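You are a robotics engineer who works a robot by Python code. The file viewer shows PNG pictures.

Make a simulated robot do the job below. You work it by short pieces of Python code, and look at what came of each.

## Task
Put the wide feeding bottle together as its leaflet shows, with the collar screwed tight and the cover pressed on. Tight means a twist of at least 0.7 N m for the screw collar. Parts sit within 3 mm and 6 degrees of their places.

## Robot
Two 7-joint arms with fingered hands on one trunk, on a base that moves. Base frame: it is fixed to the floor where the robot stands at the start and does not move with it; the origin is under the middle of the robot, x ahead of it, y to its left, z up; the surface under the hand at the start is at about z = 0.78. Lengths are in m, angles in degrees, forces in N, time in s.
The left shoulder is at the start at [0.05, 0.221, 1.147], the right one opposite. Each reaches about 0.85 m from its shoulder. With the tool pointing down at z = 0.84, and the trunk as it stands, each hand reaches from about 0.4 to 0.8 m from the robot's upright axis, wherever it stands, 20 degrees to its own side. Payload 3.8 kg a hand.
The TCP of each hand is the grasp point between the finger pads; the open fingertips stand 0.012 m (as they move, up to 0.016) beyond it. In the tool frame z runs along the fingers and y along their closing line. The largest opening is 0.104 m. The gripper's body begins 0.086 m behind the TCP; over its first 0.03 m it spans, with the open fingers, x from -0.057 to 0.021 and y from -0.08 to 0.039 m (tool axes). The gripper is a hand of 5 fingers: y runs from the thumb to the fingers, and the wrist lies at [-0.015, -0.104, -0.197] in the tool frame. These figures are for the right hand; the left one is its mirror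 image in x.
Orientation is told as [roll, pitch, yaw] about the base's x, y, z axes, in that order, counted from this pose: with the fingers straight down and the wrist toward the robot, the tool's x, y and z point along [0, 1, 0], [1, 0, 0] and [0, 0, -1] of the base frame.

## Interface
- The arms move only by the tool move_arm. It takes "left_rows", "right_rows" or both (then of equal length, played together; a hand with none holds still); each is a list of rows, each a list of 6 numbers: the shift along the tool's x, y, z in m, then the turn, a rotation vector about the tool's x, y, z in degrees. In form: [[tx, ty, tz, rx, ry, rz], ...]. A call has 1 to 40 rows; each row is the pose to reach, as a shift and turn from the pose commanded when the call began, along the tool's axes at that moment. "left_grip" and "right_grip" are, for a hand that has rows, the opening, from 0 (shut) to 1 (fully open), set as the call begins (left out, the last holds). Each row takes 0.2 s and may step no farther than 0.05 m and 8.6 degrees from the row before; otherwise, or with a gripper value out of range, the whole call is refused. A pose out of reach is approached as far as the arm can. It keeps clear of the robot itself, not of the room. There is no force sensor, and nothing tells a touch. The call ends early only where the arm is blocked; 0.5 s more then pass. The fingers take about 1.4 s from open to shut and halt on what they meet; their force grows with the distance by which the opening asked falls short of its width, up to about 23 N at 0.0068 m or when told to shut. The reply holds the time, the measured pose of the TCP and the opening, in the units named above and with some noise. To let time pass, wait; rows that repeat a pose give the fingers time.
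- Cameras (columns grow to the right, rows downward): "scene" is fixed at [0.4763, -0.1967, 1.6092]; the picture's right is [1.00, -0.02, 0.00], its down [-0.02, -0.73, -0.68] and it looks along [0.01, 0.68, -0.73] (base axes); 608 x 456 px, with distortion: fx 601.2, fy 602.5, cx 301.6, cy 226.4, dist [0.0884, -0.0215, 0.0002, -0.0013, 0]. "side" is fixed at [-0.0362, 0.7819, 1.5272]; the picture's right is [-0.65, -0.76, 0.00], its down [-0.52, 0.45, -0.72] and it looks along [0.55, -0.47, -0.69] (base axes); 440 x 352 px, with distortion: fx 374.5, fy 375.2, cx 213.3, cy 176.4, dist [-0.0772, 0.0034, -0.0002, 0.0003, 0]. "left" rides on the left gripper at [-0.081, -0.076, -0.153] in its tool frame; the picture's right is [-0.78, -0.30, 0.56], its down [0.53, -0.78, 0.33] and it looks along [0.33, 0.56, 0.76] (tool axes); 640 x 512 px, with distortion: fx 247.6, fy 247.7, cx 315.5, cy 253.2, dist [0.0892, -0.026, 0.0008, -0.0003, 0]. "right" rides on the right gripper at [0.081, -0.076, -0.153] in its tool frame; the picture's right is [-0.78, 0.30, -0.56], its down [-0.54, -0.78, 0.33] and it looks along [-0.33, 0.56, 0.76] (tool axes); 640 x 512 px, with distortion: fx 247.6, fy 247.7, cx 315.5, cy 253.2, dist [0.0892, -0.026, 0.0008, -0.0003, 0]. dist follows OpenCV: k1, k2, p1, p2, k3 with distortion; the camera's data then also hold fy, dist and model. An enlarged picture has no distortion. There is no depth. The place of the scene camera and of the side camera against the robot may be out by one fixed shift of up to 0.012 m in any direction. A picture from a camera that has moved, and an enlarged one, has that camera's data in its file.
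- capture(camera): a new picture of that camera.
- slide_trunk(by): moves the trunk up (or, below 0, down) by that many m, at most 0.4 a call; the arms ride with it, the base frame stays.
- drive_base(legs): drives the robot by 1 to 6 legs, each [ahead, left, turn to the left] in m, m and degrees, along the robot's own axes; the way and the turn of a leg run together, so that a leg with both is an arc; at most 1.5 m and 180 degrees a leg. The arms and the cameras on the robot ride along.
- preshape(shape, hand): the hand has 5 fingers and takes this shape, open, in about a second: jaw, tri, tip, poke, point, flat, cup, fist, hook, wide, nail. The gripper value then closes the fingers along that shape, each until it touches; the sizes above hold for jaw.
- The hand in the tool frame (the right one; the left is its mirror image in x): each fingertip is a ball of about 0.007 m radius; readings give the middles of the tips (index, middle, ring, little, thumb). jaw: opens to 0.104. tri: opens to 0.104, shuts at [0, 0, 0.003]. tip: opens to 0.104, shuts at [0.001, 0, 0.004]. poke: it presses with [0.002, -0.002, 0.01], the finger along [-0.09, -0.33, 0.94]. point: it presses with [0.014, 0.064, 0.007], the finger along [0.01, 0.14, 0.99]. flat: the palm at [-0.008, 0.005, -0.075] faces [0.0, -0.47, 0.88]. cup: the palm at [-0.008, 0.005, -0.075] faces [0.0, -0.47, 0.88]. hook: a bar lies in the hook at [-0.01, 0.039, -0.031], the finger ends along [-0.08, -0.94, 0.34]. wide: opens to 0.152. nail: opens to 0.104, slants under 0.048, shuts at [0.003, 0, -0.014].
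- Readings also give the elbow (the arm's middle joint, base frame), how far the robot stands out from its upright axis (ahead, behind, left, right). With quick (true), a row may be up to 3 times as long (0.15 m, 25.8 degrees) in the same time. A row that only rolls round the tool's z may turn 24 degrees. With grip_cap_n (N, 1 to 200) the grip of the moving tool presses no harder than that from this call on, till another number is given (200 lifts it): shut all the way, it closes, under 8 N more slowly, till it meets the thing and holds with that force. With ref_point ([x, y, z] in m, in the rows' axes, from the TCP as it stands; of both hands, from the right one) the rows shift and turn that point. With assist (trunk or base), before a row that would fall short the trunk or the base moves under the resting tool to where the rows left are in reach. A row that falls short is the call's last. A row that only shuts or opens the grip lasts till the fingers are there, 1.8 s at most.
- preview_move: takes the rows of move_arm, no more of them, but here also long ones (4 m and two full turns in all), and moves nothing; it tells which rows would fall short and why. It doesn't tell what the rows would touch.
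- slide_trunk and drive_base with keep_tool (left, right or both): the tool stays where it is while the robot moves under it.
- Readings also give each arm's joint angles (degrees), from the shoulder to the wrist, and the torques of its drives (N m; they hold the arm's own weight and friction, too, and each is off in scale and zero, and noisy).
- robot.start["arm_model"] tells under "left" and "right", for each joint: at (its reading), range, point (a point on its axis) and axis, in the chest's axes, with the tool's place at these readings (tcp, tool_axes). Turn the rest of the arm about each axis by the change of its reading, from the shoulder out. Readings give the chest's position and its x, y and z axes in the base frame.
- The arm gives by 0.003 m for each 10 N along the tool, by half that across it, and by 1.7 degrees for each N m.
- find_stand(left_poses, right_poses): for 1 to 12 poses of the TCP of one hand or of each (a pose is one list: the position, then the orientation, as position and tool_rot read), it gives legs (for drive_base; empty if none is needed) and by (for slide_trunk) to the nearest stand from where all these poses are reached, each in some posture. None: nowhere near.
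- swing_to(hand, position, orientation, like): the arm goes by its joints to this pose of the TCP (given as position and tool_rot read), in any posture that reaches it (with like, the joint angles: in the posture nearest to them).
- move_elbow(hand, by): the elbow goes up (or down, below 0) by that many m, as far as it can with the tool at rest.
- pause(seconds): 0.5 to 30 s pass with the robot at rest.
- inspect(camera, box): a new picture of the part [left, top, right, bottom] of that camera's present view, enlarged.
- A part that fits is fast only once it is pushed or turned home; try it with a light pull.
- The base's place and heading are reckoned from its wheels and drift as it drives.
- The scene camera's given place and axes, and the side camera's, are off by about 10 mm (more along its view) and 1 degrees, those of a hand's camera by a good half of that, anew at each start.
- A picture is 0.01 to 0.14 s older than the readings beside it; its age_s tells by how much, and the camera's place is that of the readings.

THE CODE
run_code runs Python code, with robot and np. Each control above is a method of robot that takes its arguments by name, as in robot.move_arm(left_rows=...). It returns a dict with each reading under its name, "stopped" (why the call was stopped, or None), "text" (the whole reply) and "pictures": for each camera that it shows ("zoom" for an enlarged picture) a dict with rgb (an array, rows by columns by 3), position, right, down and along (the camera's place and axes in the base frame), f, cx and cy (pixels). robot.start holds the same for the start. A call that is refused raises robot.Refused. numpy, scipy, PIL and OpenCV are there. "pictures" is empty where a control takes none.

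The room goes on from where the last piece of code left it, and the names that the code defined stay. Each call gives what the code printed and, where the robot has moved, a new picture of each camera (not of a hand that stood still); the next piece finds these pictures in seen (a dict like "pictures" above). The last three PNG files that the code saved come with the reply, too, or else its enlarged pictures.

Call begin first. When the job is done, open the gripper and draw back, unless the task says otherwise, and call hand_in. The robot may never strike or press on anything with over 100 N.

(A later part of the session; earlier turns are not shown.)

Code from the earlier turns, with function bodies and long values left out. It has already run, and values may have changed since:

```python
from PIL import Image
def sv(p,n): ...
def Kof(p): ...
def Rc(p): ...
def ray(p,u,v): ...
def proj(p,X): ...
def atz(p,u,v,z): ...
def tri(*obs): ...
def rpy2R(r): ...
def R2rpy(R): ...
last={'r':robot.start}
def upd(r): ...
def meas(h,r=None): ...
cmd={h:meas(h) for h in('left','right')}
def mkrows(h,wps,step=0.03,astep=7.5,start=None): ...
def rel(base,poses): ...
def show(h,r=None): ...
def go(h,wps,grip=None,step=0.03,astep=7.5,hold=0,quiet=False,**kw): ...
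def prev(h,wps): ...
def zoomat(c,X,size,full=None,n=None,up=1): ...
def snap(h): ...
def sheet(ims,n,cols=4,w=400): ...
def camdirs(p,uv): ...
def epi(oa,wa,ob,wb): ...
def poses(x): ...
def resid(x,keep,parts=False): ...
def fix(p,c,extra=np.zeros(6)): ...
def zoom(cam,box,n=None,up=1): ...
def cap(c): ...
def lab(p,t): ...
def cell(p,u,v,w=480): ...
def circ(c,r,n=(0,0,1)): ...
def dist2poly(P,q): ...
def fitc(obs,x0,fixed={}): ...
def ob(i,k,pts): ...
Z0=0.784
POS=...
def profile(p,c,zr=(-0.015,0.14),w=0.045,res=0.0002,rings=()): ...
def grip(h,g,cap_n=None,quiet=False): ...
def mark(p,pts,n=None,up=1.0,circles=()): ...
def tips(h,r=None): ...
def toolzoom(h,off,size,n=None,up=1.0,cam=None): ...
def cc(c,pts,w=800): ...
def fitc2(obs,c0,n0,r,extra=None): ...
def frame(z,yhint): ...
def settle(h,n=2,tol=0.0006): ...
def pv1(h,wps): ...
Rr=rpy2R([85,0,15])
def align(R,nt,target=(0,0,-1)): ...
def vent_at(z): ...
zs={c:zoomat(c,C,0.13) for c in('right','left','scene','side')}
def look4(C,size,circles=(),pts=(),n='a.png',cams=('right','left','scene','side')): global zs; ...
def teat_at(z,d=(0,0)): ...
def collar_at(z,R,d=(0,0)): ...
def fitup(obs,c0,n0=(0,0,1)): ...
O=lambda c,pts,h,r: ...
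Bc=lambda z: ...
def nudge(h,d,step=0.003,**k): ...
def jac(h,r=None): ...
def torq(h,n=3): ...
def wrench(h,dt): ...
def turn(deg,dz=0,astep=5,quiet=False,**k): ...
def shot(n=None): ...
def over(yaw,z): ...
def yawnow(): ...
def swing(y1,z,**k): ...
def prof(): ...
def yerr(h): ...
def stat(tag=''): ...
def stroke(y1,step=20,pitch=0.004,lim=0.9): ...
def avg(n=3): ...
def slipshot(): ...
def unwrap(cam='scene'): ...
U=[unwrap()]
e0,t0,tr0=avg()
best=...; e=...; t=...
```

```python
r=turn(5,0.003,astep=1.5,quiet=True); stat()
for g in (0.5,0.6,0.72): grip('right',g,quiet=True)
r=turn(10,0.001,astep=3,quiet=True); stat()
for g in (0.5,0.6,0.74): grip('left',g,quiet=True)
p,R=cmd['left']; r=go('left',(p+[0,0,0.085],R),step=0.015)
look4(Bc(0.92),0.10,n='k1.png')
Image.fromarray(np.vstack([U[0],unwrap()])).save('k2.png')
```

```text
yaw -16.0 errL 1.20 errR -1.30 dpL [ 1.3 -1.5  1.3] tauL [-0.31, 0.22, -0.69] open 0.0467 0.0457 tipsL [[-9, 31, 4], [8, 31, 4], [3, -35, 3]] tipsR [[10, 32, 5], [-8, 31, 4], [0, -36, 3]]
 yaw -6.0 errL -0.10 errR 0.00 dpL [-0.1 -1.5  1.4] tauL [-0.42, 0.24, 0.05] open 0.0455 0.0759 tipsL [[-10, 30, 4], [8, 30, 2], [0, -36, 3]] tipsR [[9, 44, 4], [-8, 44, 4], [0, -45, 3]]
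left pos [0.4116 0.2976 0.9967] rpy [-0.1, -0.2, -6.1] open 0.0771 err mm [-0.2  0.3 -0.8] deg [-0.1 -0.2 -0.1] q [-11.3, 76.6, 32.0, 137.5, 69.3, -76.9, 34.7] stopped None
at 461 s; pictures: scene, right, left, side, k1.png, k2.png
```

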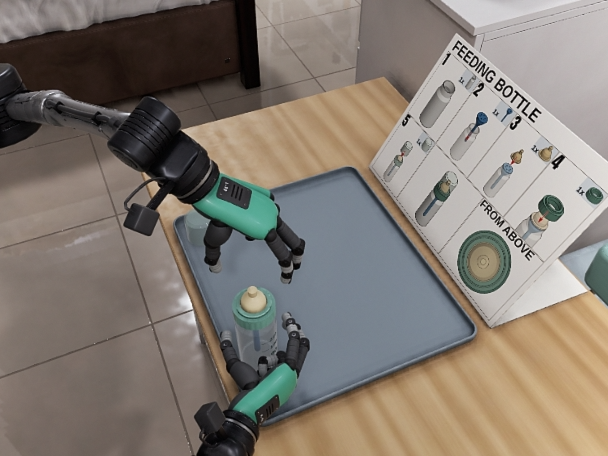

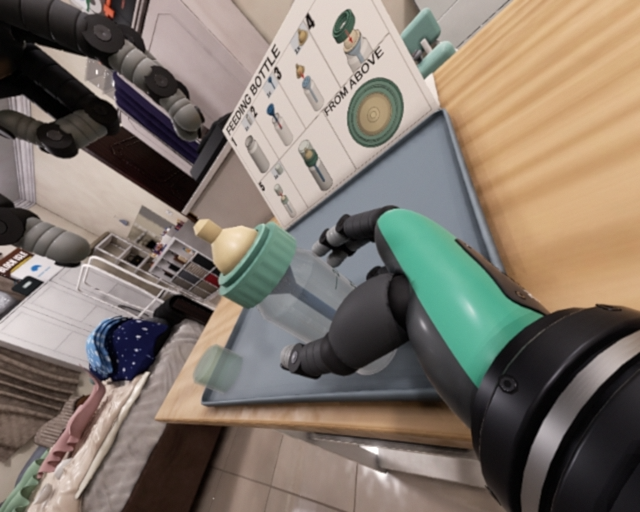

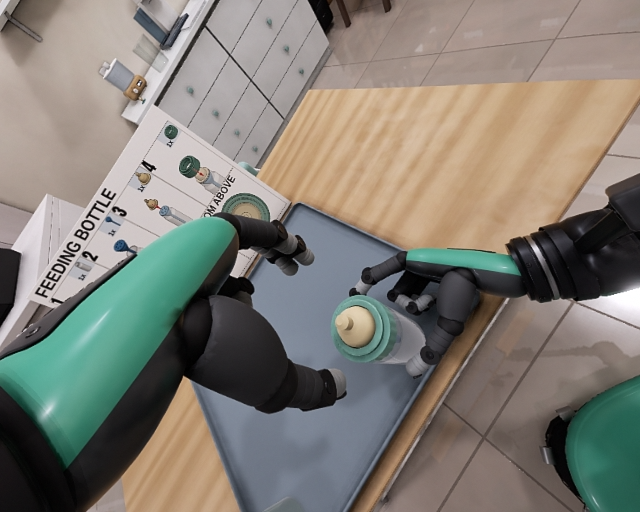

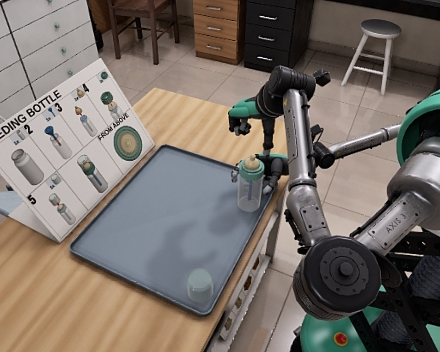

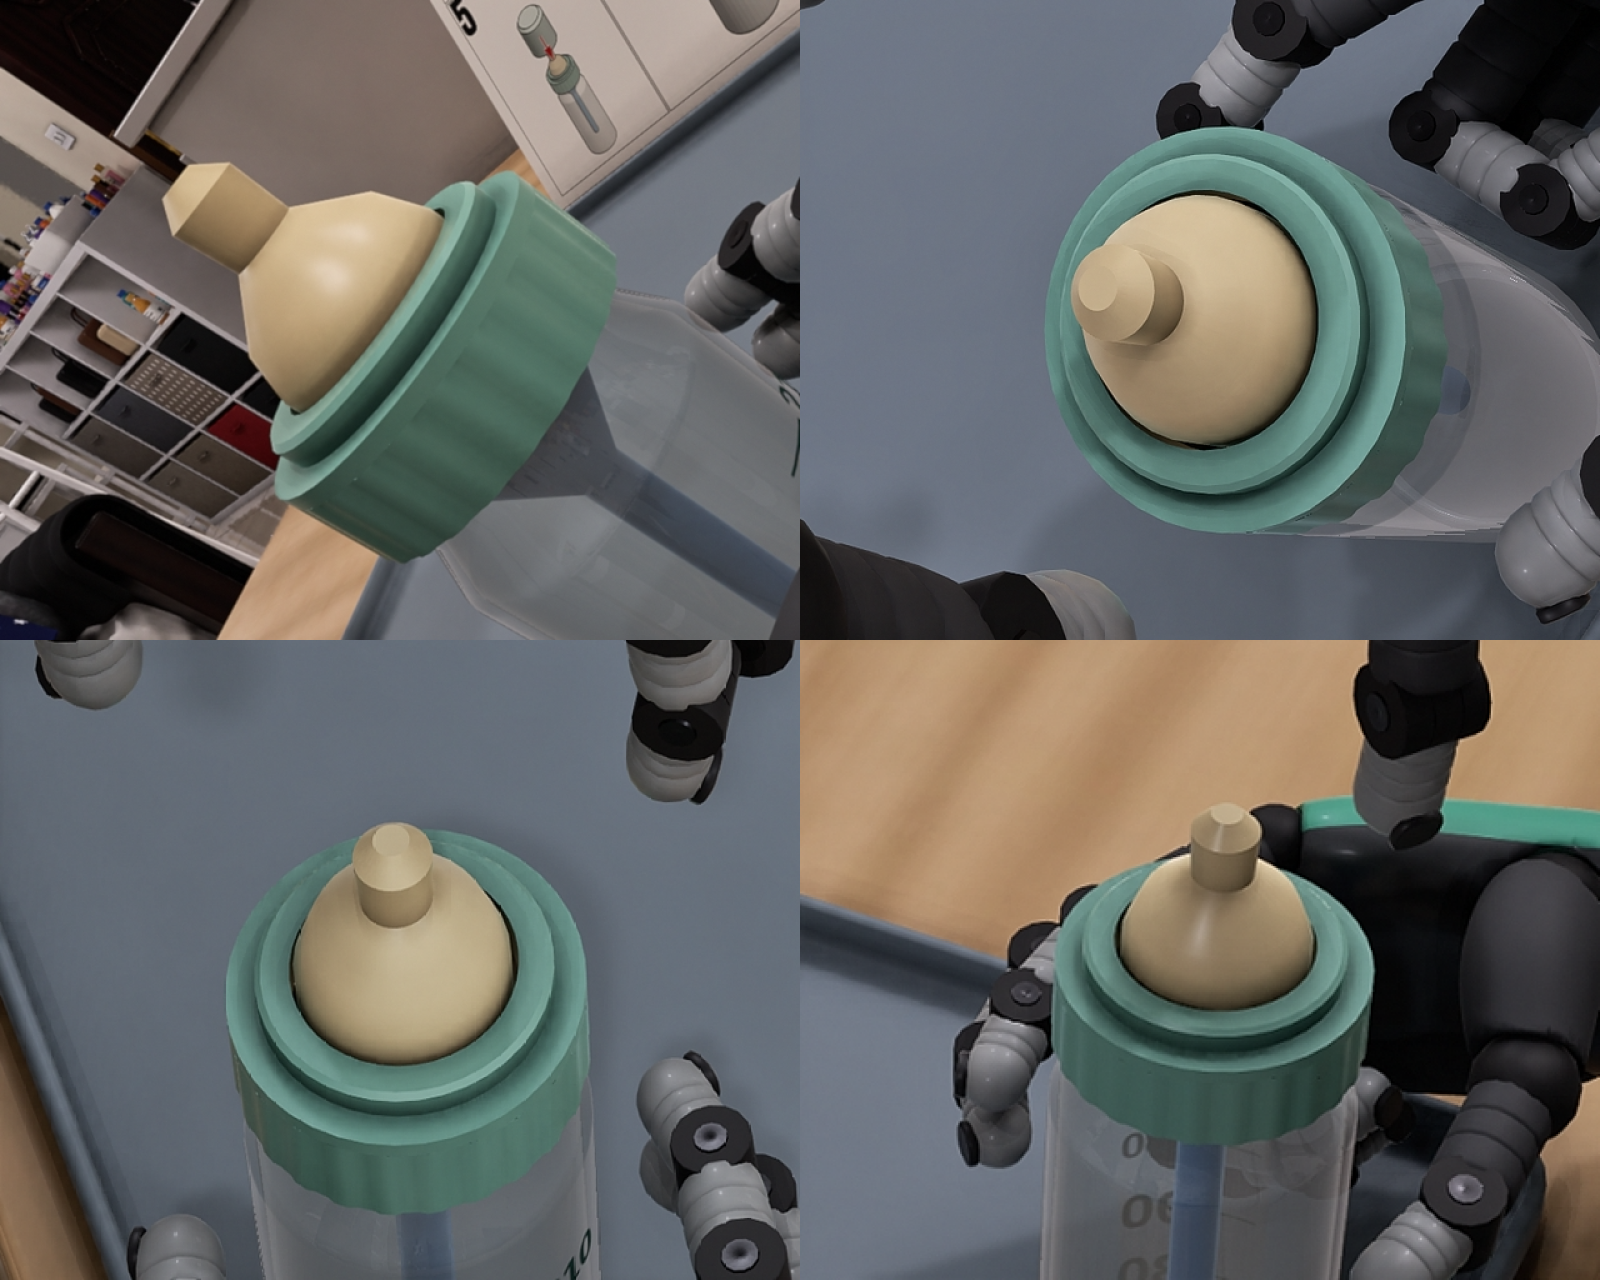

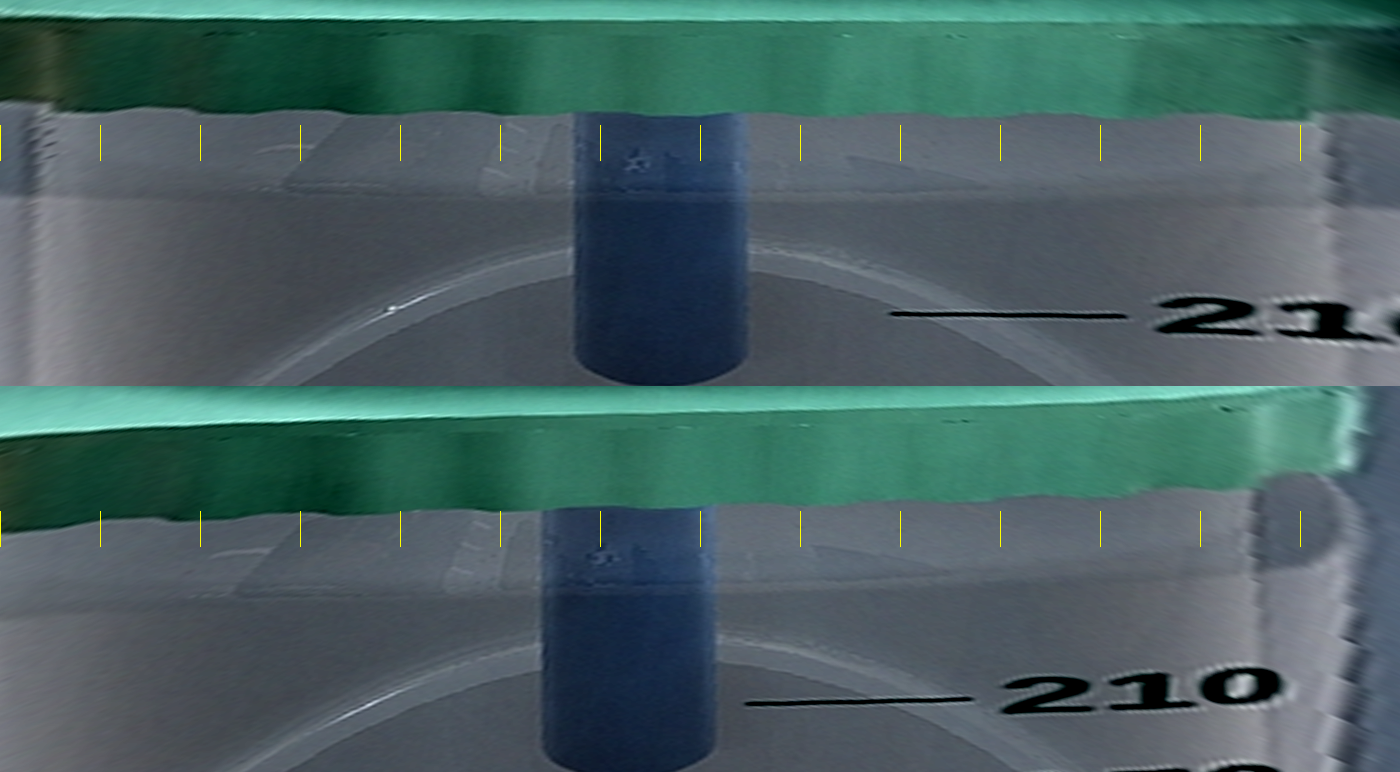

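```python
ob_=[O('left',[(1200,189),(1317,320),(1203,449)],.024,.0189),O('left',[(1225,126),(1045,330),(1222,532),(1405,335)],.019,.030),O('left',[(1098,287)],.0555,0),
 O('scene',[(291,962),(518,955),(404,1065)],.024,.0189),O('scene',[(226,1000),(586,990),(405,1142)],.019,.030),O('scene',[(390,841)],.0555,0),
 O('side',[(1117,940),(1316,945),(1215,1011)],.024,.0189),O('side',[(1054,960),(1374,968),(1210,1073)],.019,.030),O('side',[(1226,812)],.0555,0)]
ck,nk,e=fitup(ob_,Bc(0.9005)); print(ck,np.degrees(nk),e)
print(tri((zs['left'],*cc('left',[(1098,287)])[0]),(zs['scene'],*cc('scene',[(390,841)])[0]),(zs['side'],*cc('side',[(1226,812)])[0])))
CV=POS['cover']; Rcv=rpy2R([0,0,0]); pcv=CV+[0.001,0,0.038]
print(pv1('left',[([0.36,0.5,0.99],Rcv),(pcv+[0,0,0.07],Rcv),(pcv,Rcv)]))
r=go('left',[([0.36,0.5,0.99],Rcv),(pcv+[0,0,0.05],Rcv)],grip=0.72); print(r['left_elbow'])
look4(CV+[0,0,0.04],0.13,[circ(CV,0.028),circ(CV+[0,0,0.045],0.028)],n='c1.png')
```

```text
[0.4093 0.2955 0.9009] [-0.2811 -0.3515 57.294 ] [-0.1  0.8 -0.   0.1 -0.2 -0.   0.7  0.7  0.   0.2  0.1 -0.6  0.1 -0.1 -0.1  0.3 -0.7  0.7 -0.2 -0.2  0.2 -0.4 -0.4 -0.   0.2]
(array([0.409 , 0.295 , 0.9564]), [0.0006, 0.0007, 0.0001])
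every row is in reach
left pos [0.2964 0.5497 0.8717] rpy [-0.1, -0.1, 0.1] open 0.0754 err mm [-0.9  0.5 -0.3] deg [-0.1 -0.1  0.1] q [-26.7, 32.6, 60.5, 115.6, 67.3, -80.3, -25.6] stopped None
[-0.07, 0.3986, 0.9549]
at 463 s; pictures: scene, left, side, c1.png
```

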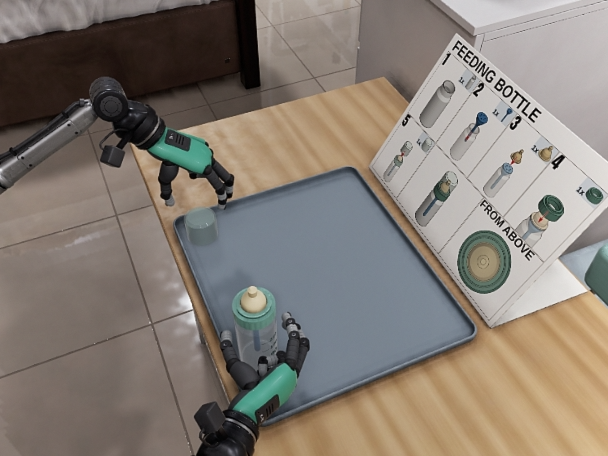

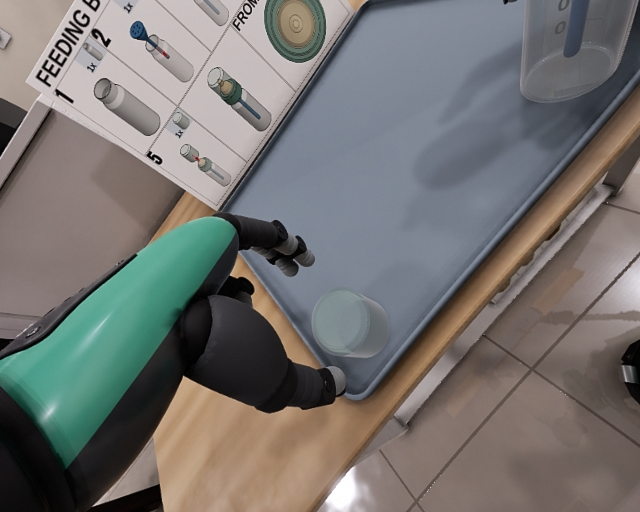

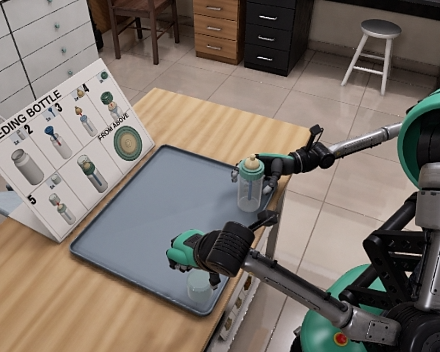

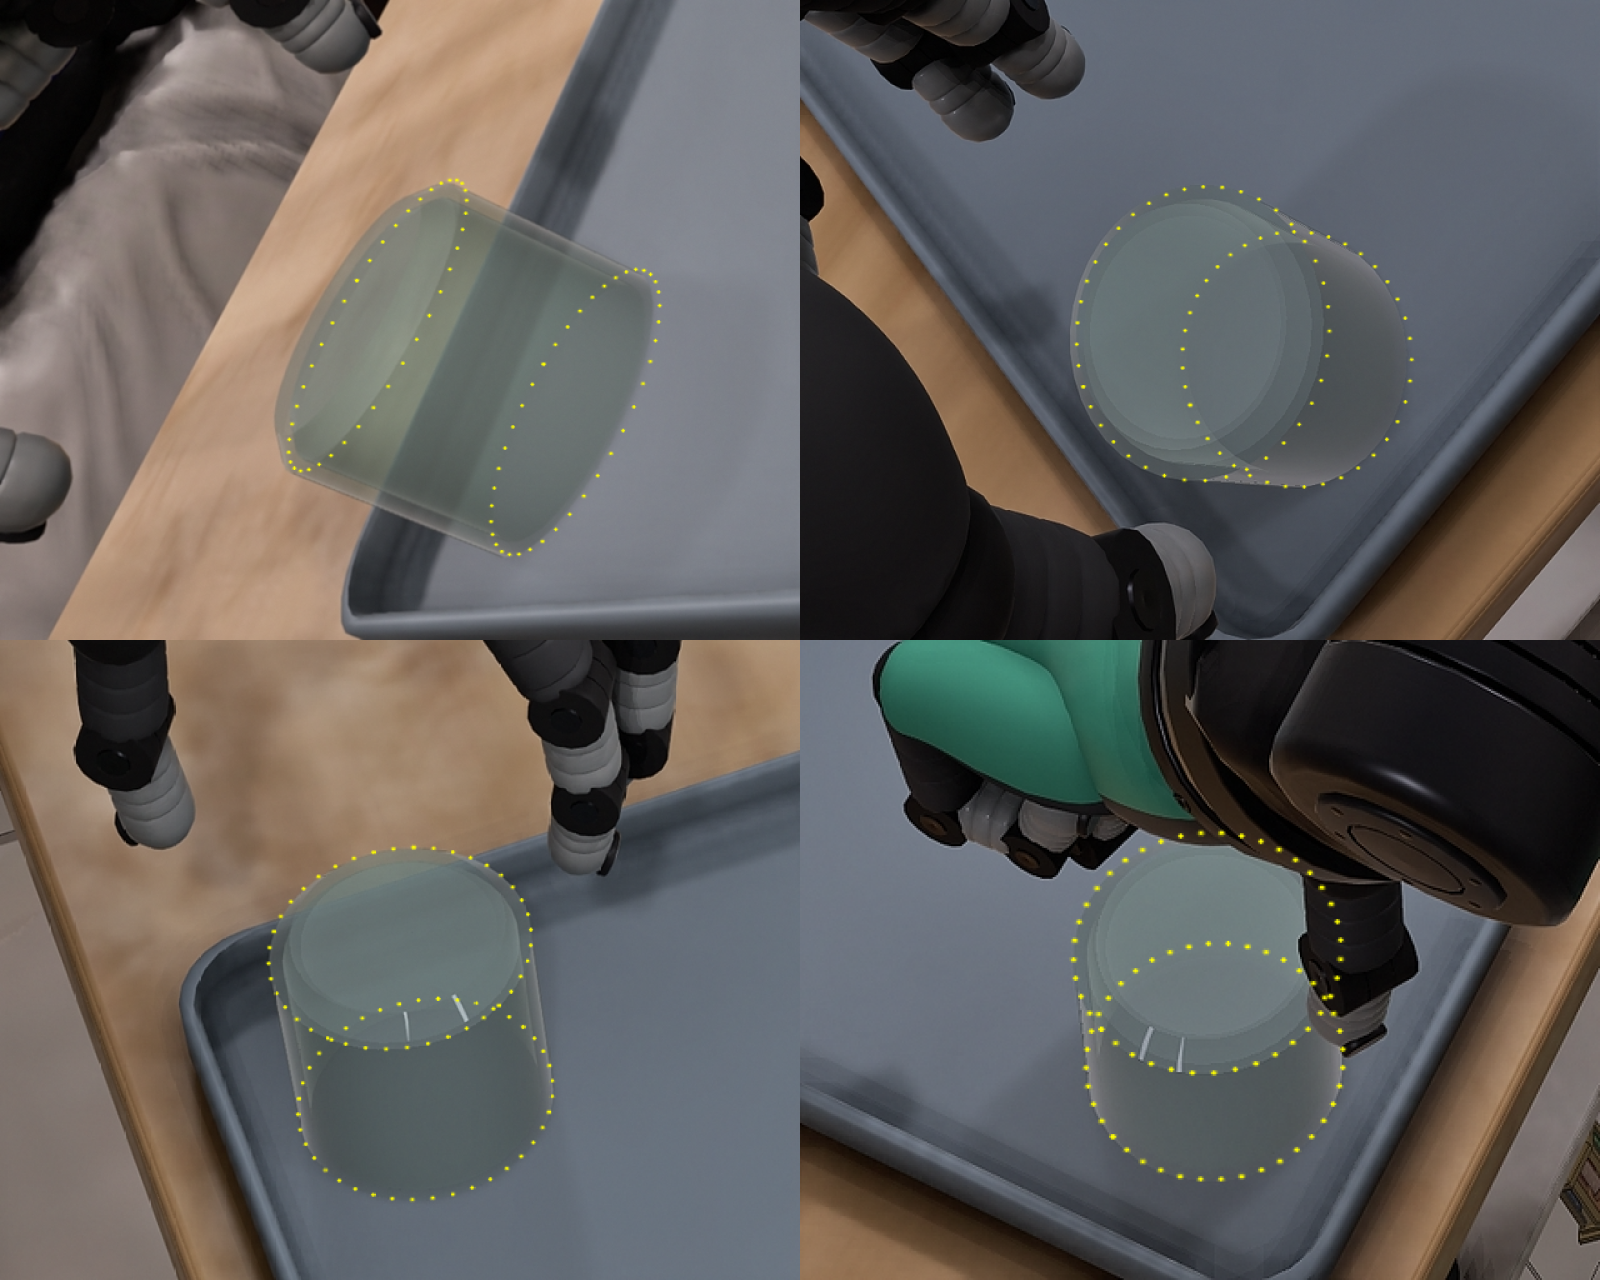

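```python
B=np.array([0.4092,0.2954,Z0]); Bc=lambda z:np.array([B[0],B[1],z])
r=go('left',[(pcv+[0.0005,0,0],Rcv)],step=0.012)
grip('left',0.59)
r=grip('left',0,cap_n=12); r=upd(robot.pause(seconds=0.7)); print(r['left_opening'])
p0,R0_=meas('left'); Ct=R0_.T@(CV-p0); print(Ct)
r=go('left',[(pcv+[0,0,0.03],Rcv)],step=0.008); print(r['left_opening'])
if r['left_opening']>0.04:
    def cover_at(z,R,d=(0,0)): return np.array([B[0]+d[0],B[1]+d[1],z])-R@Ct
    r=go('left',[([0.33,0.52,1.015],Rcv),(cover_at(0.972,Rcv),Rcv)],step=0.025)
    p,R=meas('left'); c=p+R@Ct; print(c,r['left_opening'])
    look4(c+[0,0,0.02],0.10,n='c2.png')
```

```text
left pos [0.2976 0.5494 0.8218] rpy [-0.1, 0.0, 0.1] open 0.0754 err mm [-0.2  0.2 -0.2] deg [-0.1 -0.   0.1] q [-27.4, 29.9, 55.4, 112.4, 65.0, -73.7, -29.1] stopped None
left g 0.59 open 0.0616 [[-9.6, 36.8, 4.1], [9.2, 38.2, 4.8], [25.5, -7.3, -54.2], [36.0, -8.2, -61.1], [-1.0, -37.6, 3.1]] None
left g 0 open 0.0487 [[-8.5, 30.7, 3.7], [9.0, 32.1, 4.5], [24.6, -6.9, -57.2], [35.0, -7.9, -63.6], [-0.7, -32.6, 2.2]] None
0.0469
[-0.0002 -0.0014  0.0382]
left pos [0.2972 0.5484 0.852 ] rpy [-0.1, 0.0, 0.1] open 0.0469 err mm [-0.1 -0.8 -0. ] deg [-0.1 -0.   0.1] q [-27.6, 31.7, 58.5, 114.6, 66.7, -77.3, -26.7] stopped None
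0.0469
left pos [0.4094 0.2944 1.0099] rpy [-0.1, 0.0, 0.2] open 0.0468 err mm [-1.2 -1.2 -0.3] deg [-0.1 -0.   0.2] q [-16.1, 81.6, 37.7, 138.5, 69.4, -78.0, 44.4] stopped None
[0.408  0.2941 0.9717] 0.0468
at 474 s; pictures: scene, left, side, c2.png
```

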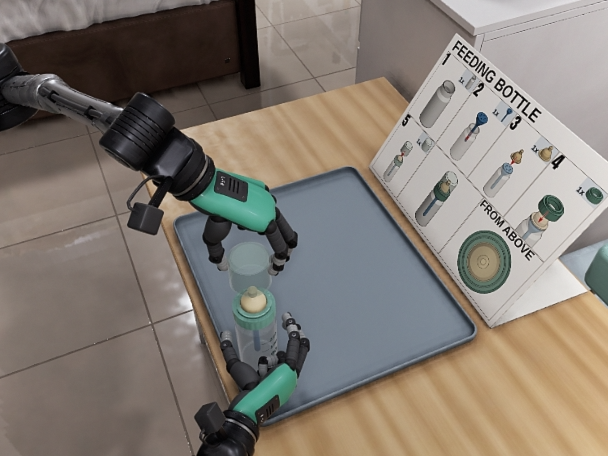

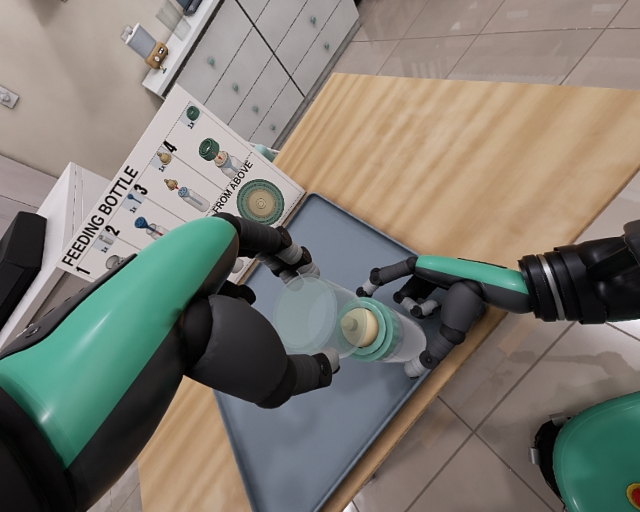

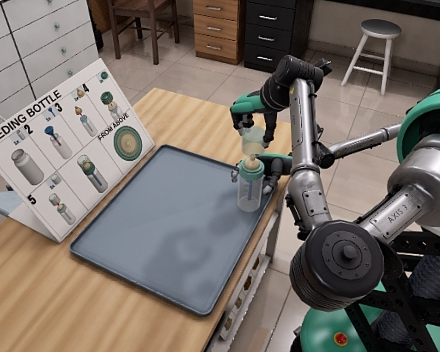

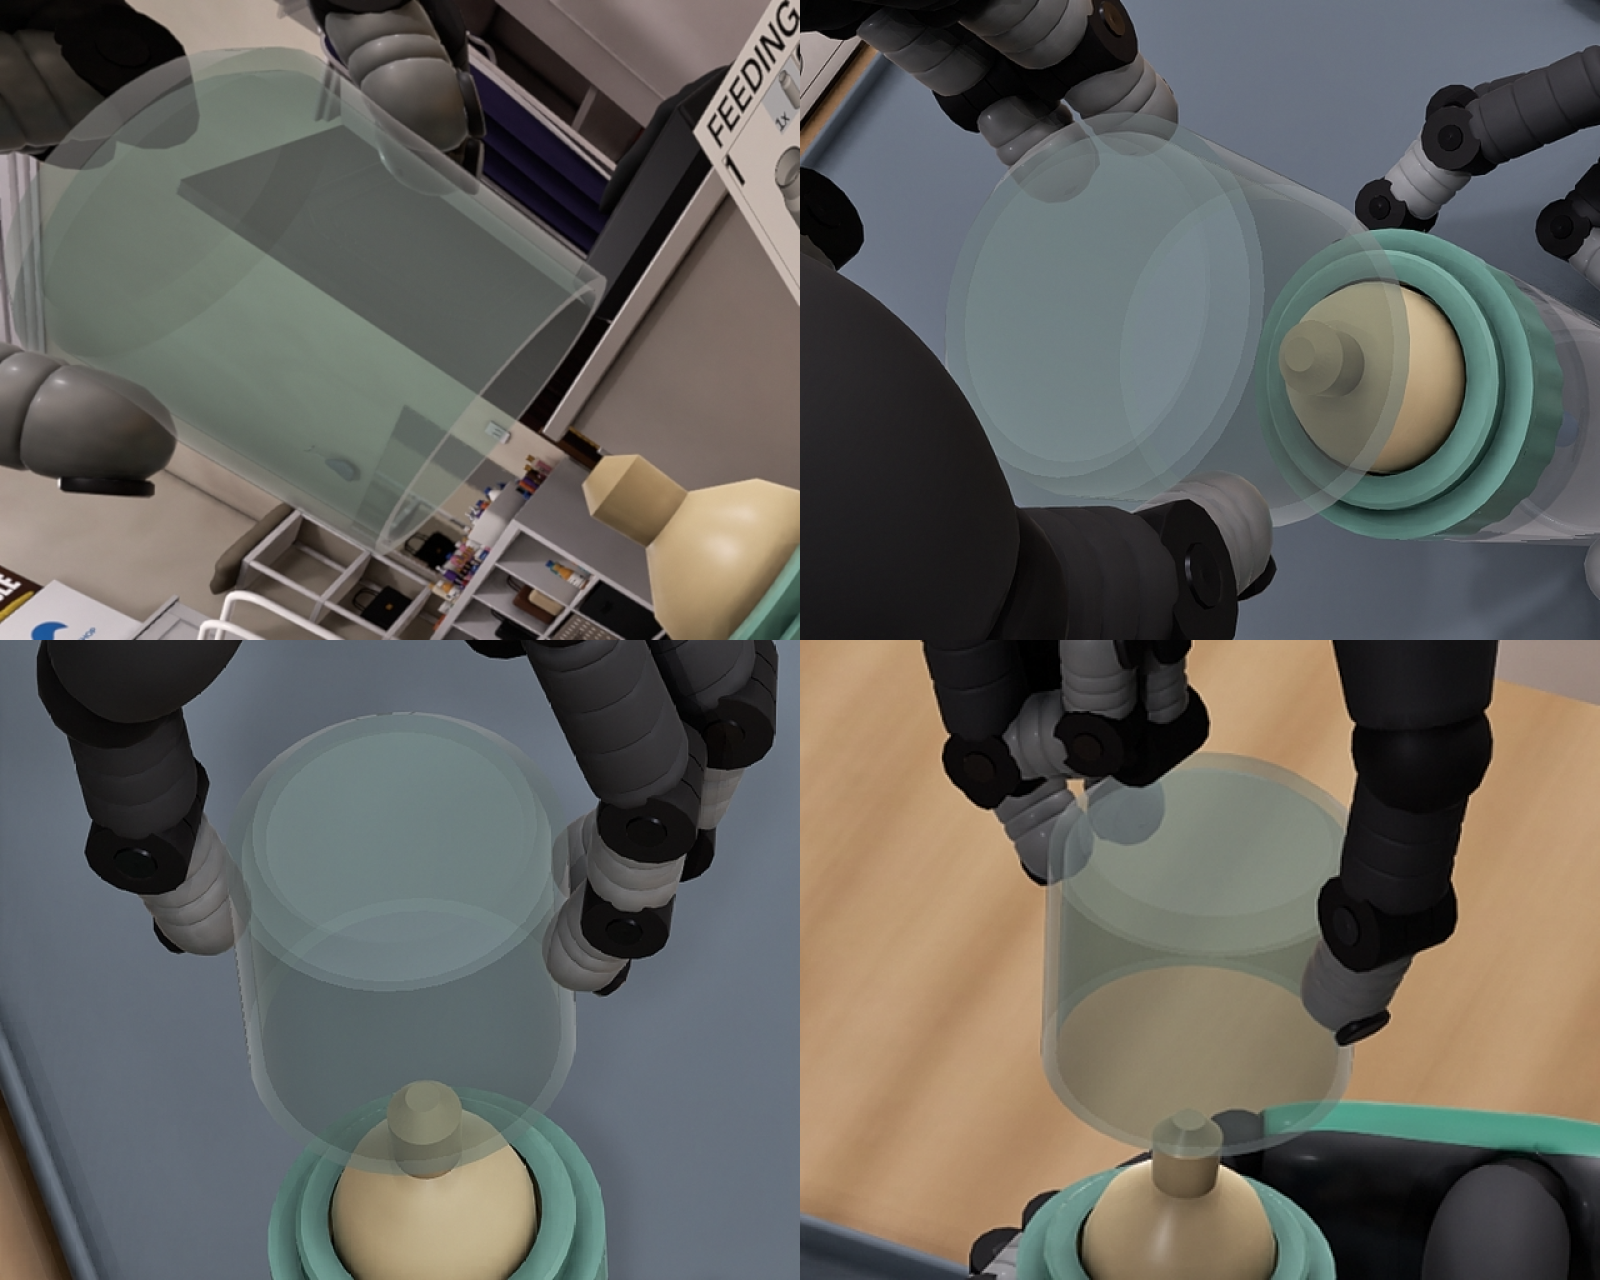

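```python
oL=[O('left',[(1409,350),(1375,240),(1285,525),(1365,470)],0,.028),O('left',[(1264,290),(1130,112),(946,330),(1085,500)],.045,.028)]
oS=[O('scene',[(410,1175),(576,1030),(252,1050),(310,1140),(510,1140)],0,.028),O('scene',[(390,990),(229,850),(400,712)],.045,.028),
    O('side',[(1195,1157),(1041,1050),(1353,1060)],0,.028),O('side',[(1200,955),(1210,752),(1048,850)],.045,.028)]
oR=[O('right',[(605,287),(380,555),(500,450)],0,.028)]
for o in (oL,oS,oL+oS+oR):
    cc_,nc,e=fitup(o,c); print(cc_,np.degrees(nc),e)
print('teat',tri((zs['left'],*cc('left',[(1298,353)])[0]),(zs['scene'],*cc('scene',[(421,1100)])[0]),(zs['side'],*cc('side',[(1188,1119)])[0])))
p,R=meas('left'); Ct=R.T@(cc_-p); Cn=R.T@nc; print(Ct,Cn)
```

```text
[0.4088 0.2976 0.9698] [ 3.2287 -0.4736 57.2028] [-0.2 -0.2  0.   0.1 -0.1  1.  -0.5  0.3]
[0.4085 0.2949 0.9727] [ 0.353   0.9307 57.2871] [-0.1  0.6  0.5  1.1  0.6 -0.2  0.4  0.2 -0.6  0.1 -0.2 -0.1 -0.6  0.1]
[0.4082 0.2955 0.9727] [ 0.968   0.8196 57.2817] [ 0.7  0.9  0.1  0.8  0.3  0.8  0.1  2.9 -0.6  0.3  0.7  0.7  0.1 -0.6  0.2  0.7 -0.3  0.3 -0.5 -0.1 -1.   0.7 -1.4  2.1  0.8]
teat (array([0.409 , 0.2951, 0.9562]), [0.001, 0.0009, 0.0001])
[ 0.0012 -0.0012  0.0372] [ 0.0125  0.0169 -0.9998]
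at 474 s; pictures: none, as the robot has not moved
```

```python
Rc2=align(cmd['left'][1],Cn,(0,0,1)); print(R2rpy(Rc2))
bias=np.array([-0.0006,-0.0009,0])
r=go('left',[(cover_at(0.968,Rc2)-bias,Rc2)],step=0.01)
r=go('left',[(cover_at(0.929,Rc2)-bias,Rc2)],step=0.007)
p,R=meas('left'); c=p+R@Ct; print(c)
look4(Bc(0.94),0.10,[circ(Bc(c[2]),0.028),circ(Bc(c[2]+0.045),0.028)],[Bc(0.9563)],n='c3.png')
Image.fromarray(np.hstack([profile(zs[k],Bc(Z0),(0.11,0.21),0.04,0.00015) for k in('right','side','scene')])).save('c4.png')
```

```text
[ 0.7164 -0.9709 -0.0061]
left pos [0.4086 0.2951 1.005 ] rpy [0.3, -1.1, 0.1] open 0.0468 err mm [-1.8  0.4 -0.2] deg [-0.4 -0.1  0.1] q [-16.8, 80.4, 37.4, 139.7, 67.0, -77.6, 44.7] stopped None
left pos [0.41   0.2939 0.9664] rpy [0.8, -0.9, 0.1] open 0.0468 err mm [-0.4 -0.8  0.2] deg [0.1 0.1 0.1] q [-20.3, 78.3, 32.8, 140.6, 59.5, -73.9, 45.5] stopped None
[0.4094 0.2956 0.9292]
at 476 s; pictures: scene, left, side, c3.png, c4.png
```

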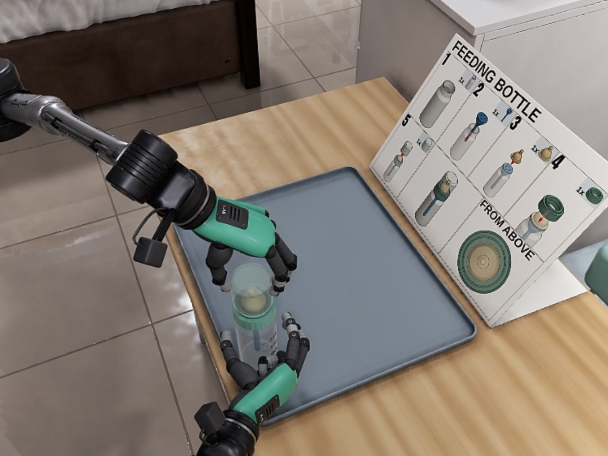

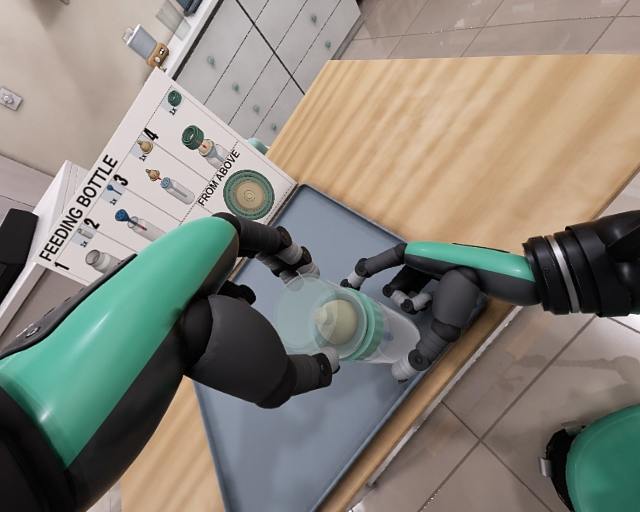

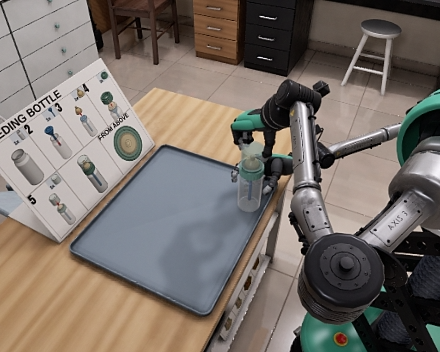

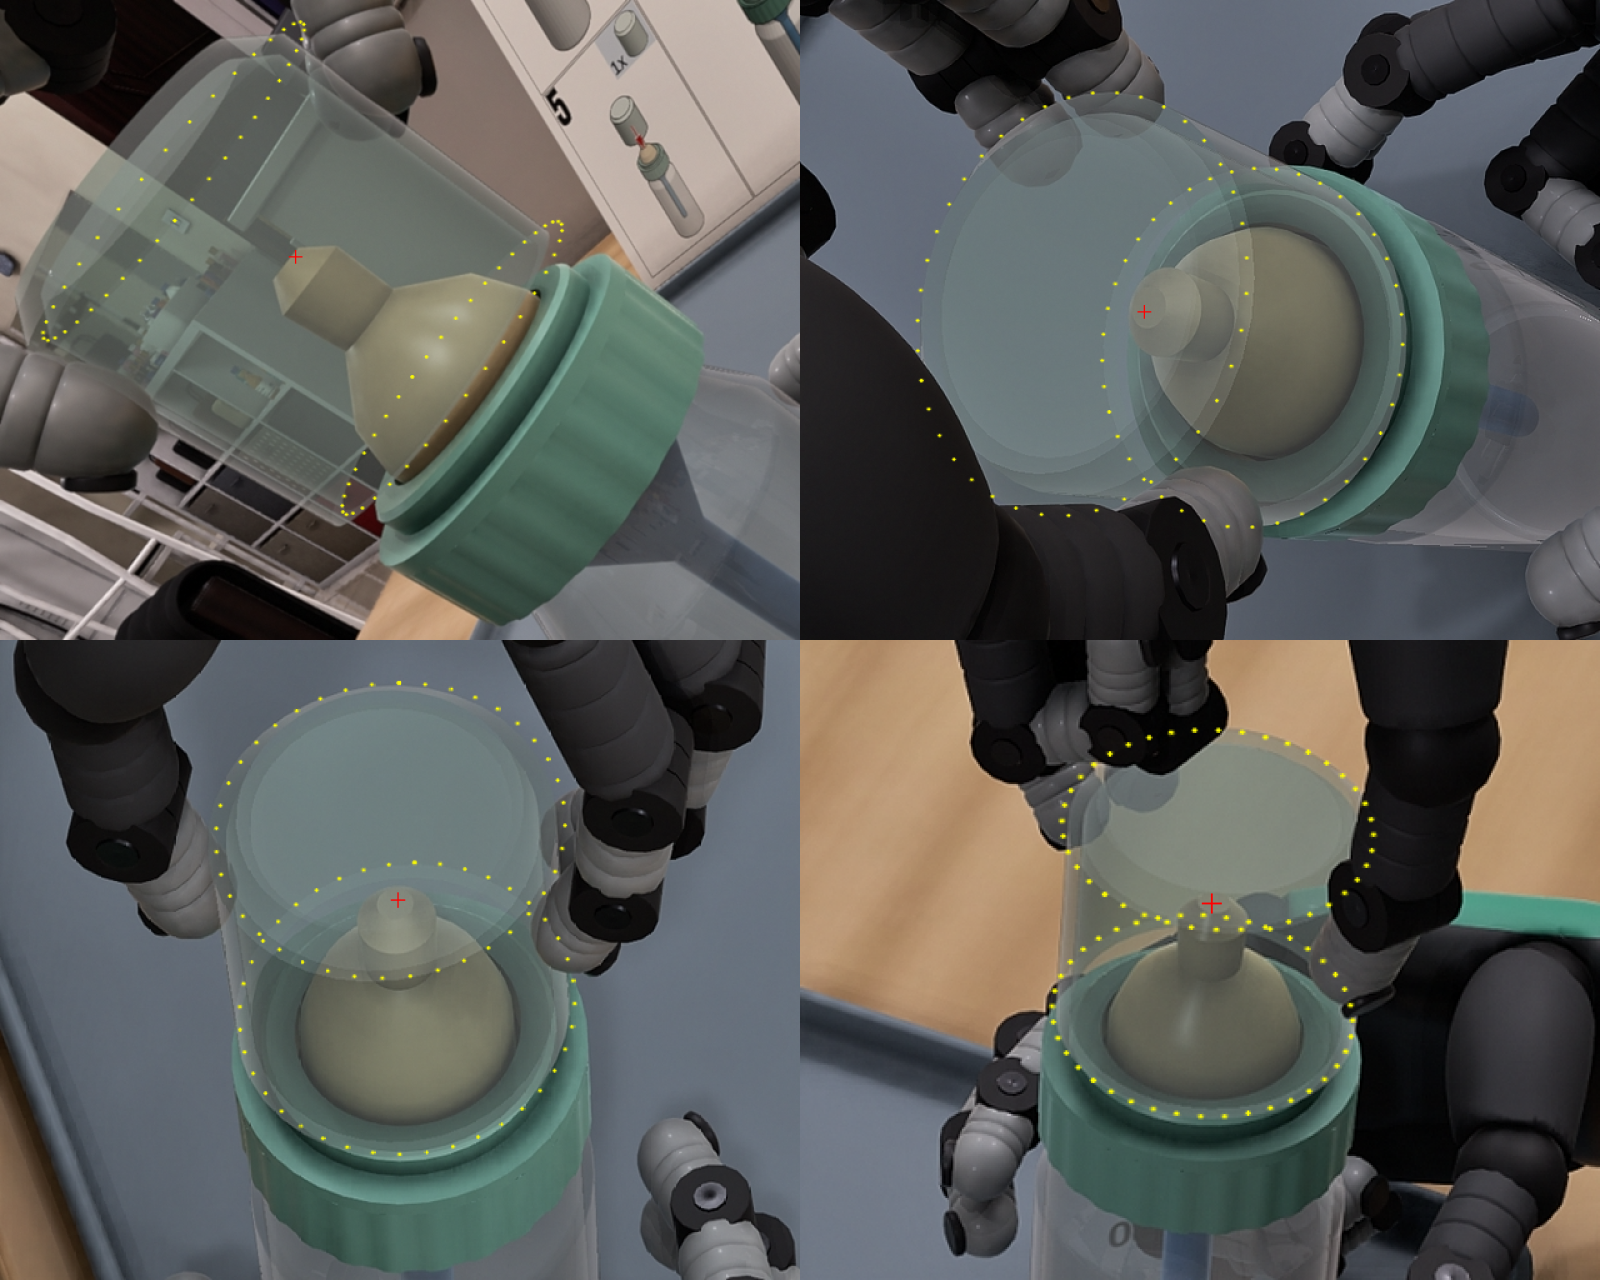

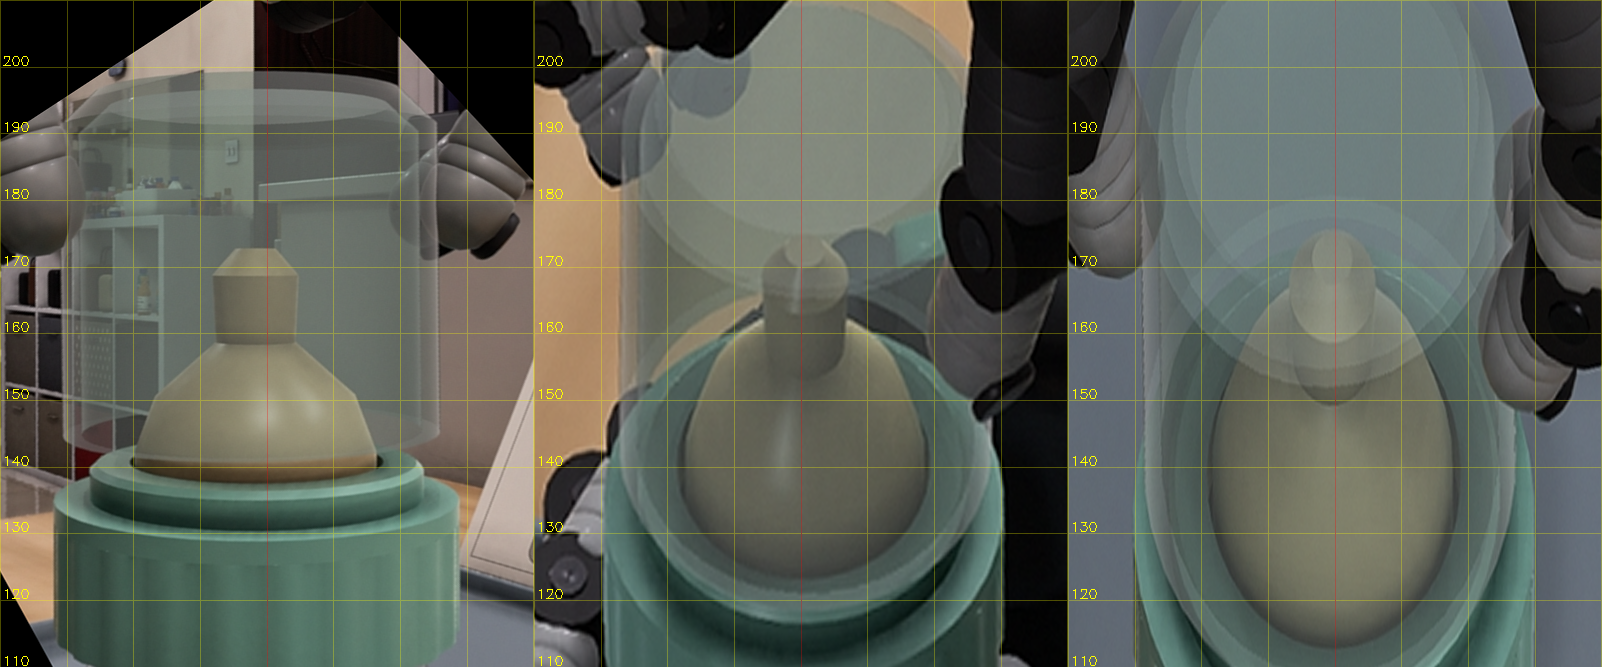

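```python
r=nudge('left',[0.0006,-0.0004,-0.001],quiet=True)
t0=torq('left'); PP=[]
def prof2(): return profile(zoomat('right',Bc(0.935),0.11),Bc(Z0),(0.11,0.20),0.04,0.00015)
for k in range(7):
    r=nudge('left',[0,0,-0.002],step=0.002,quiet=True); t=torq('left',2); p,R=meas('left'); w=wrench('left',t-t0)
    print((p+R@Ct).round(4),'dz %.1f'%((p-cmd['left'][0])[2]*1000),w.round(2),r['left_opening']); PP.append(prof2())
    if w[2]<-8 or r['stopped']: break
Image.fromarray(np.hstack(PP[-3:])).save('c5.png')
```

```text
[0.4088 0.296  0.9269] dz 0.9 [ 0.11 -0.71  0.01  0.14  0.02  0.08] 0.0468
[0.4102 0.2958 0.9248] dz 0.8 [ 0.89 -0.63 -0.29  0.13  0.14  0.07] 0.0468
[0.4093 0.2954 0.9227] dz 0.7 [ 0.87 -1.01 -0.5   0.18  0.11  0.11] 0.0468
[0.4106 0.297  0.9195] dz -0.5 [-0.54 -0.42  0.04  0.07 -0.1   0.06] 0.0469
[0.4102 0.2959 0.9197] dz 1.7 [ 1.54 -1.29 -3.44  0.24  0.13  0.11] 0.0467
[0.4103 0.2958 0.9193] dz 3.3 [ 1.75 -1.81 -6.94  0.35  0.1   0.17] 0.0469
[0.4104 0.2953 0.9181] dz 4.1 [ 2.44 -1.52 -8.42  0.26  0.32  0.1 ] 0.0471
at 489 s; pictures: scene, left, side, c5.png
```

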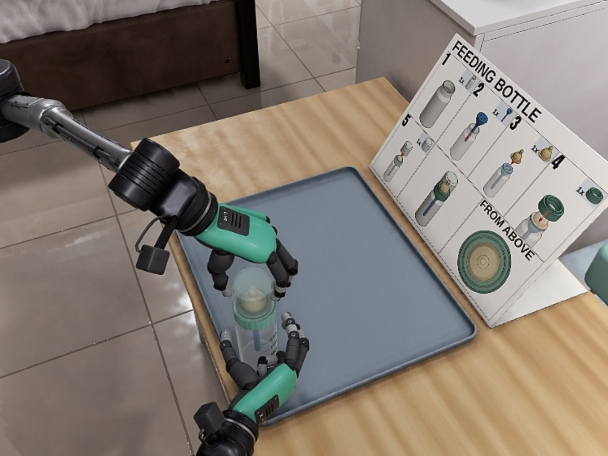

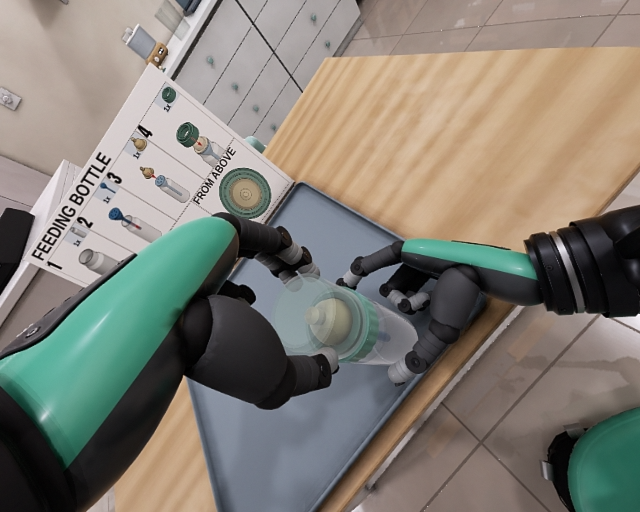

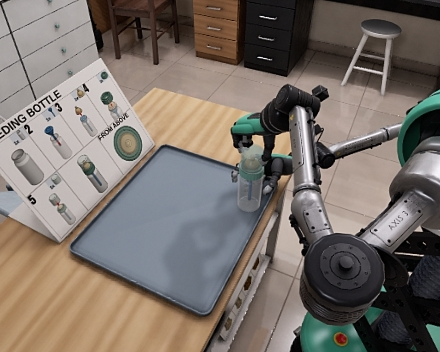

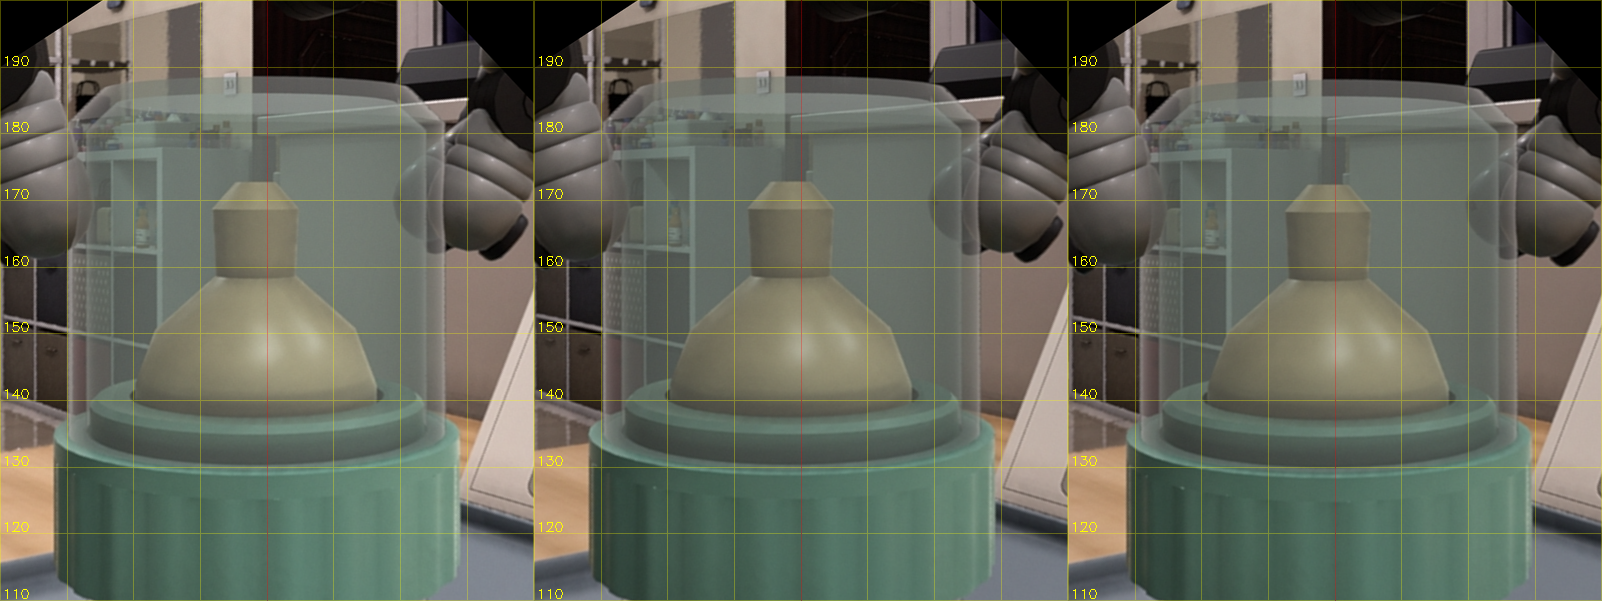

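```python
r=nudge('left',[-0.0008,0.0003,0.002],quiet=True)
grip('left',0,cap_n=200,quiet=True); PP=[]; zc=cmd['left'][0][2]
for k in range(6):
    r=nudge('left',[0,0,-0.002],step=0.002,quiet=True); t=torq('left',2); p,R=meas('left'); w=wrench('left',t-t0)
    print((p+R@Ct).round(4),'dz %.1f'%((p-cmd['left'][0])[2]*1000),w.round(2),r['left_opening'])
    if w[2]<-20 or r['stopped']: break
PP.append(prof2())
zfree=meas('left')[0][2]
r=nudge('left',[0,0,zfree+0.001-cmd['left'][0][2]],step=0.003,quiet=True); PP.append(prof2()); print(wrench('left',torq('left',2)-t0).round(2))
r=nudge('left',[0,0,0.006],step=0.002,quiet=True); PP.append(prof2()); print(wrench('left',torq('left',2)-t0).round(2)); show('left')
Image.fromarray(np.hstack(PP)).save('c6.png')
```

```text
[0.4092 0.295  0.919 ] dz 5.0 [ 1.28 -2.1  -8.71  0.35  0.06  0.19] 0.0435
[0.4096 0.2958 0.918 ] dz 6.0 [  0.45  -2.25 -12.71   0.34   0.03   0.21] 0.0435
[0.4095 0.2955 0.9177] dz 7.7 [  1.07  -2.32 -16.66   0.29  -0.04   0.17] 0.0439
[0.4092 0.2958 0.9175] dz 9.5 [  0.48  -1.95 -19.16   0.34  -0.08   0.2 ] 0.0439
[0.4096 0.2959 0.9172] dz 11.2 [  1.69  -2.31 -22.16   0.45   0.05   0.24] 0.0442
[ 1.92 -1.89 -3.14  0.39  0.28  0.2 ]
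[ 1.08 -1.3   0.73  0.25  0.18  0.13]
left pos [0.4095 0.2949 0.9603] rpy [0.8, -1.0, 0.1] open 0.0432 err mm [-0.7  0.3 -1.1] deg [ 0.1 -0.   0.1] q [-20.2, 77.9, 31.6, 140.5, 58.5, -73.4, 45.5] stopped None
at 502 s; pictures: scene, left, side, c6.png
```

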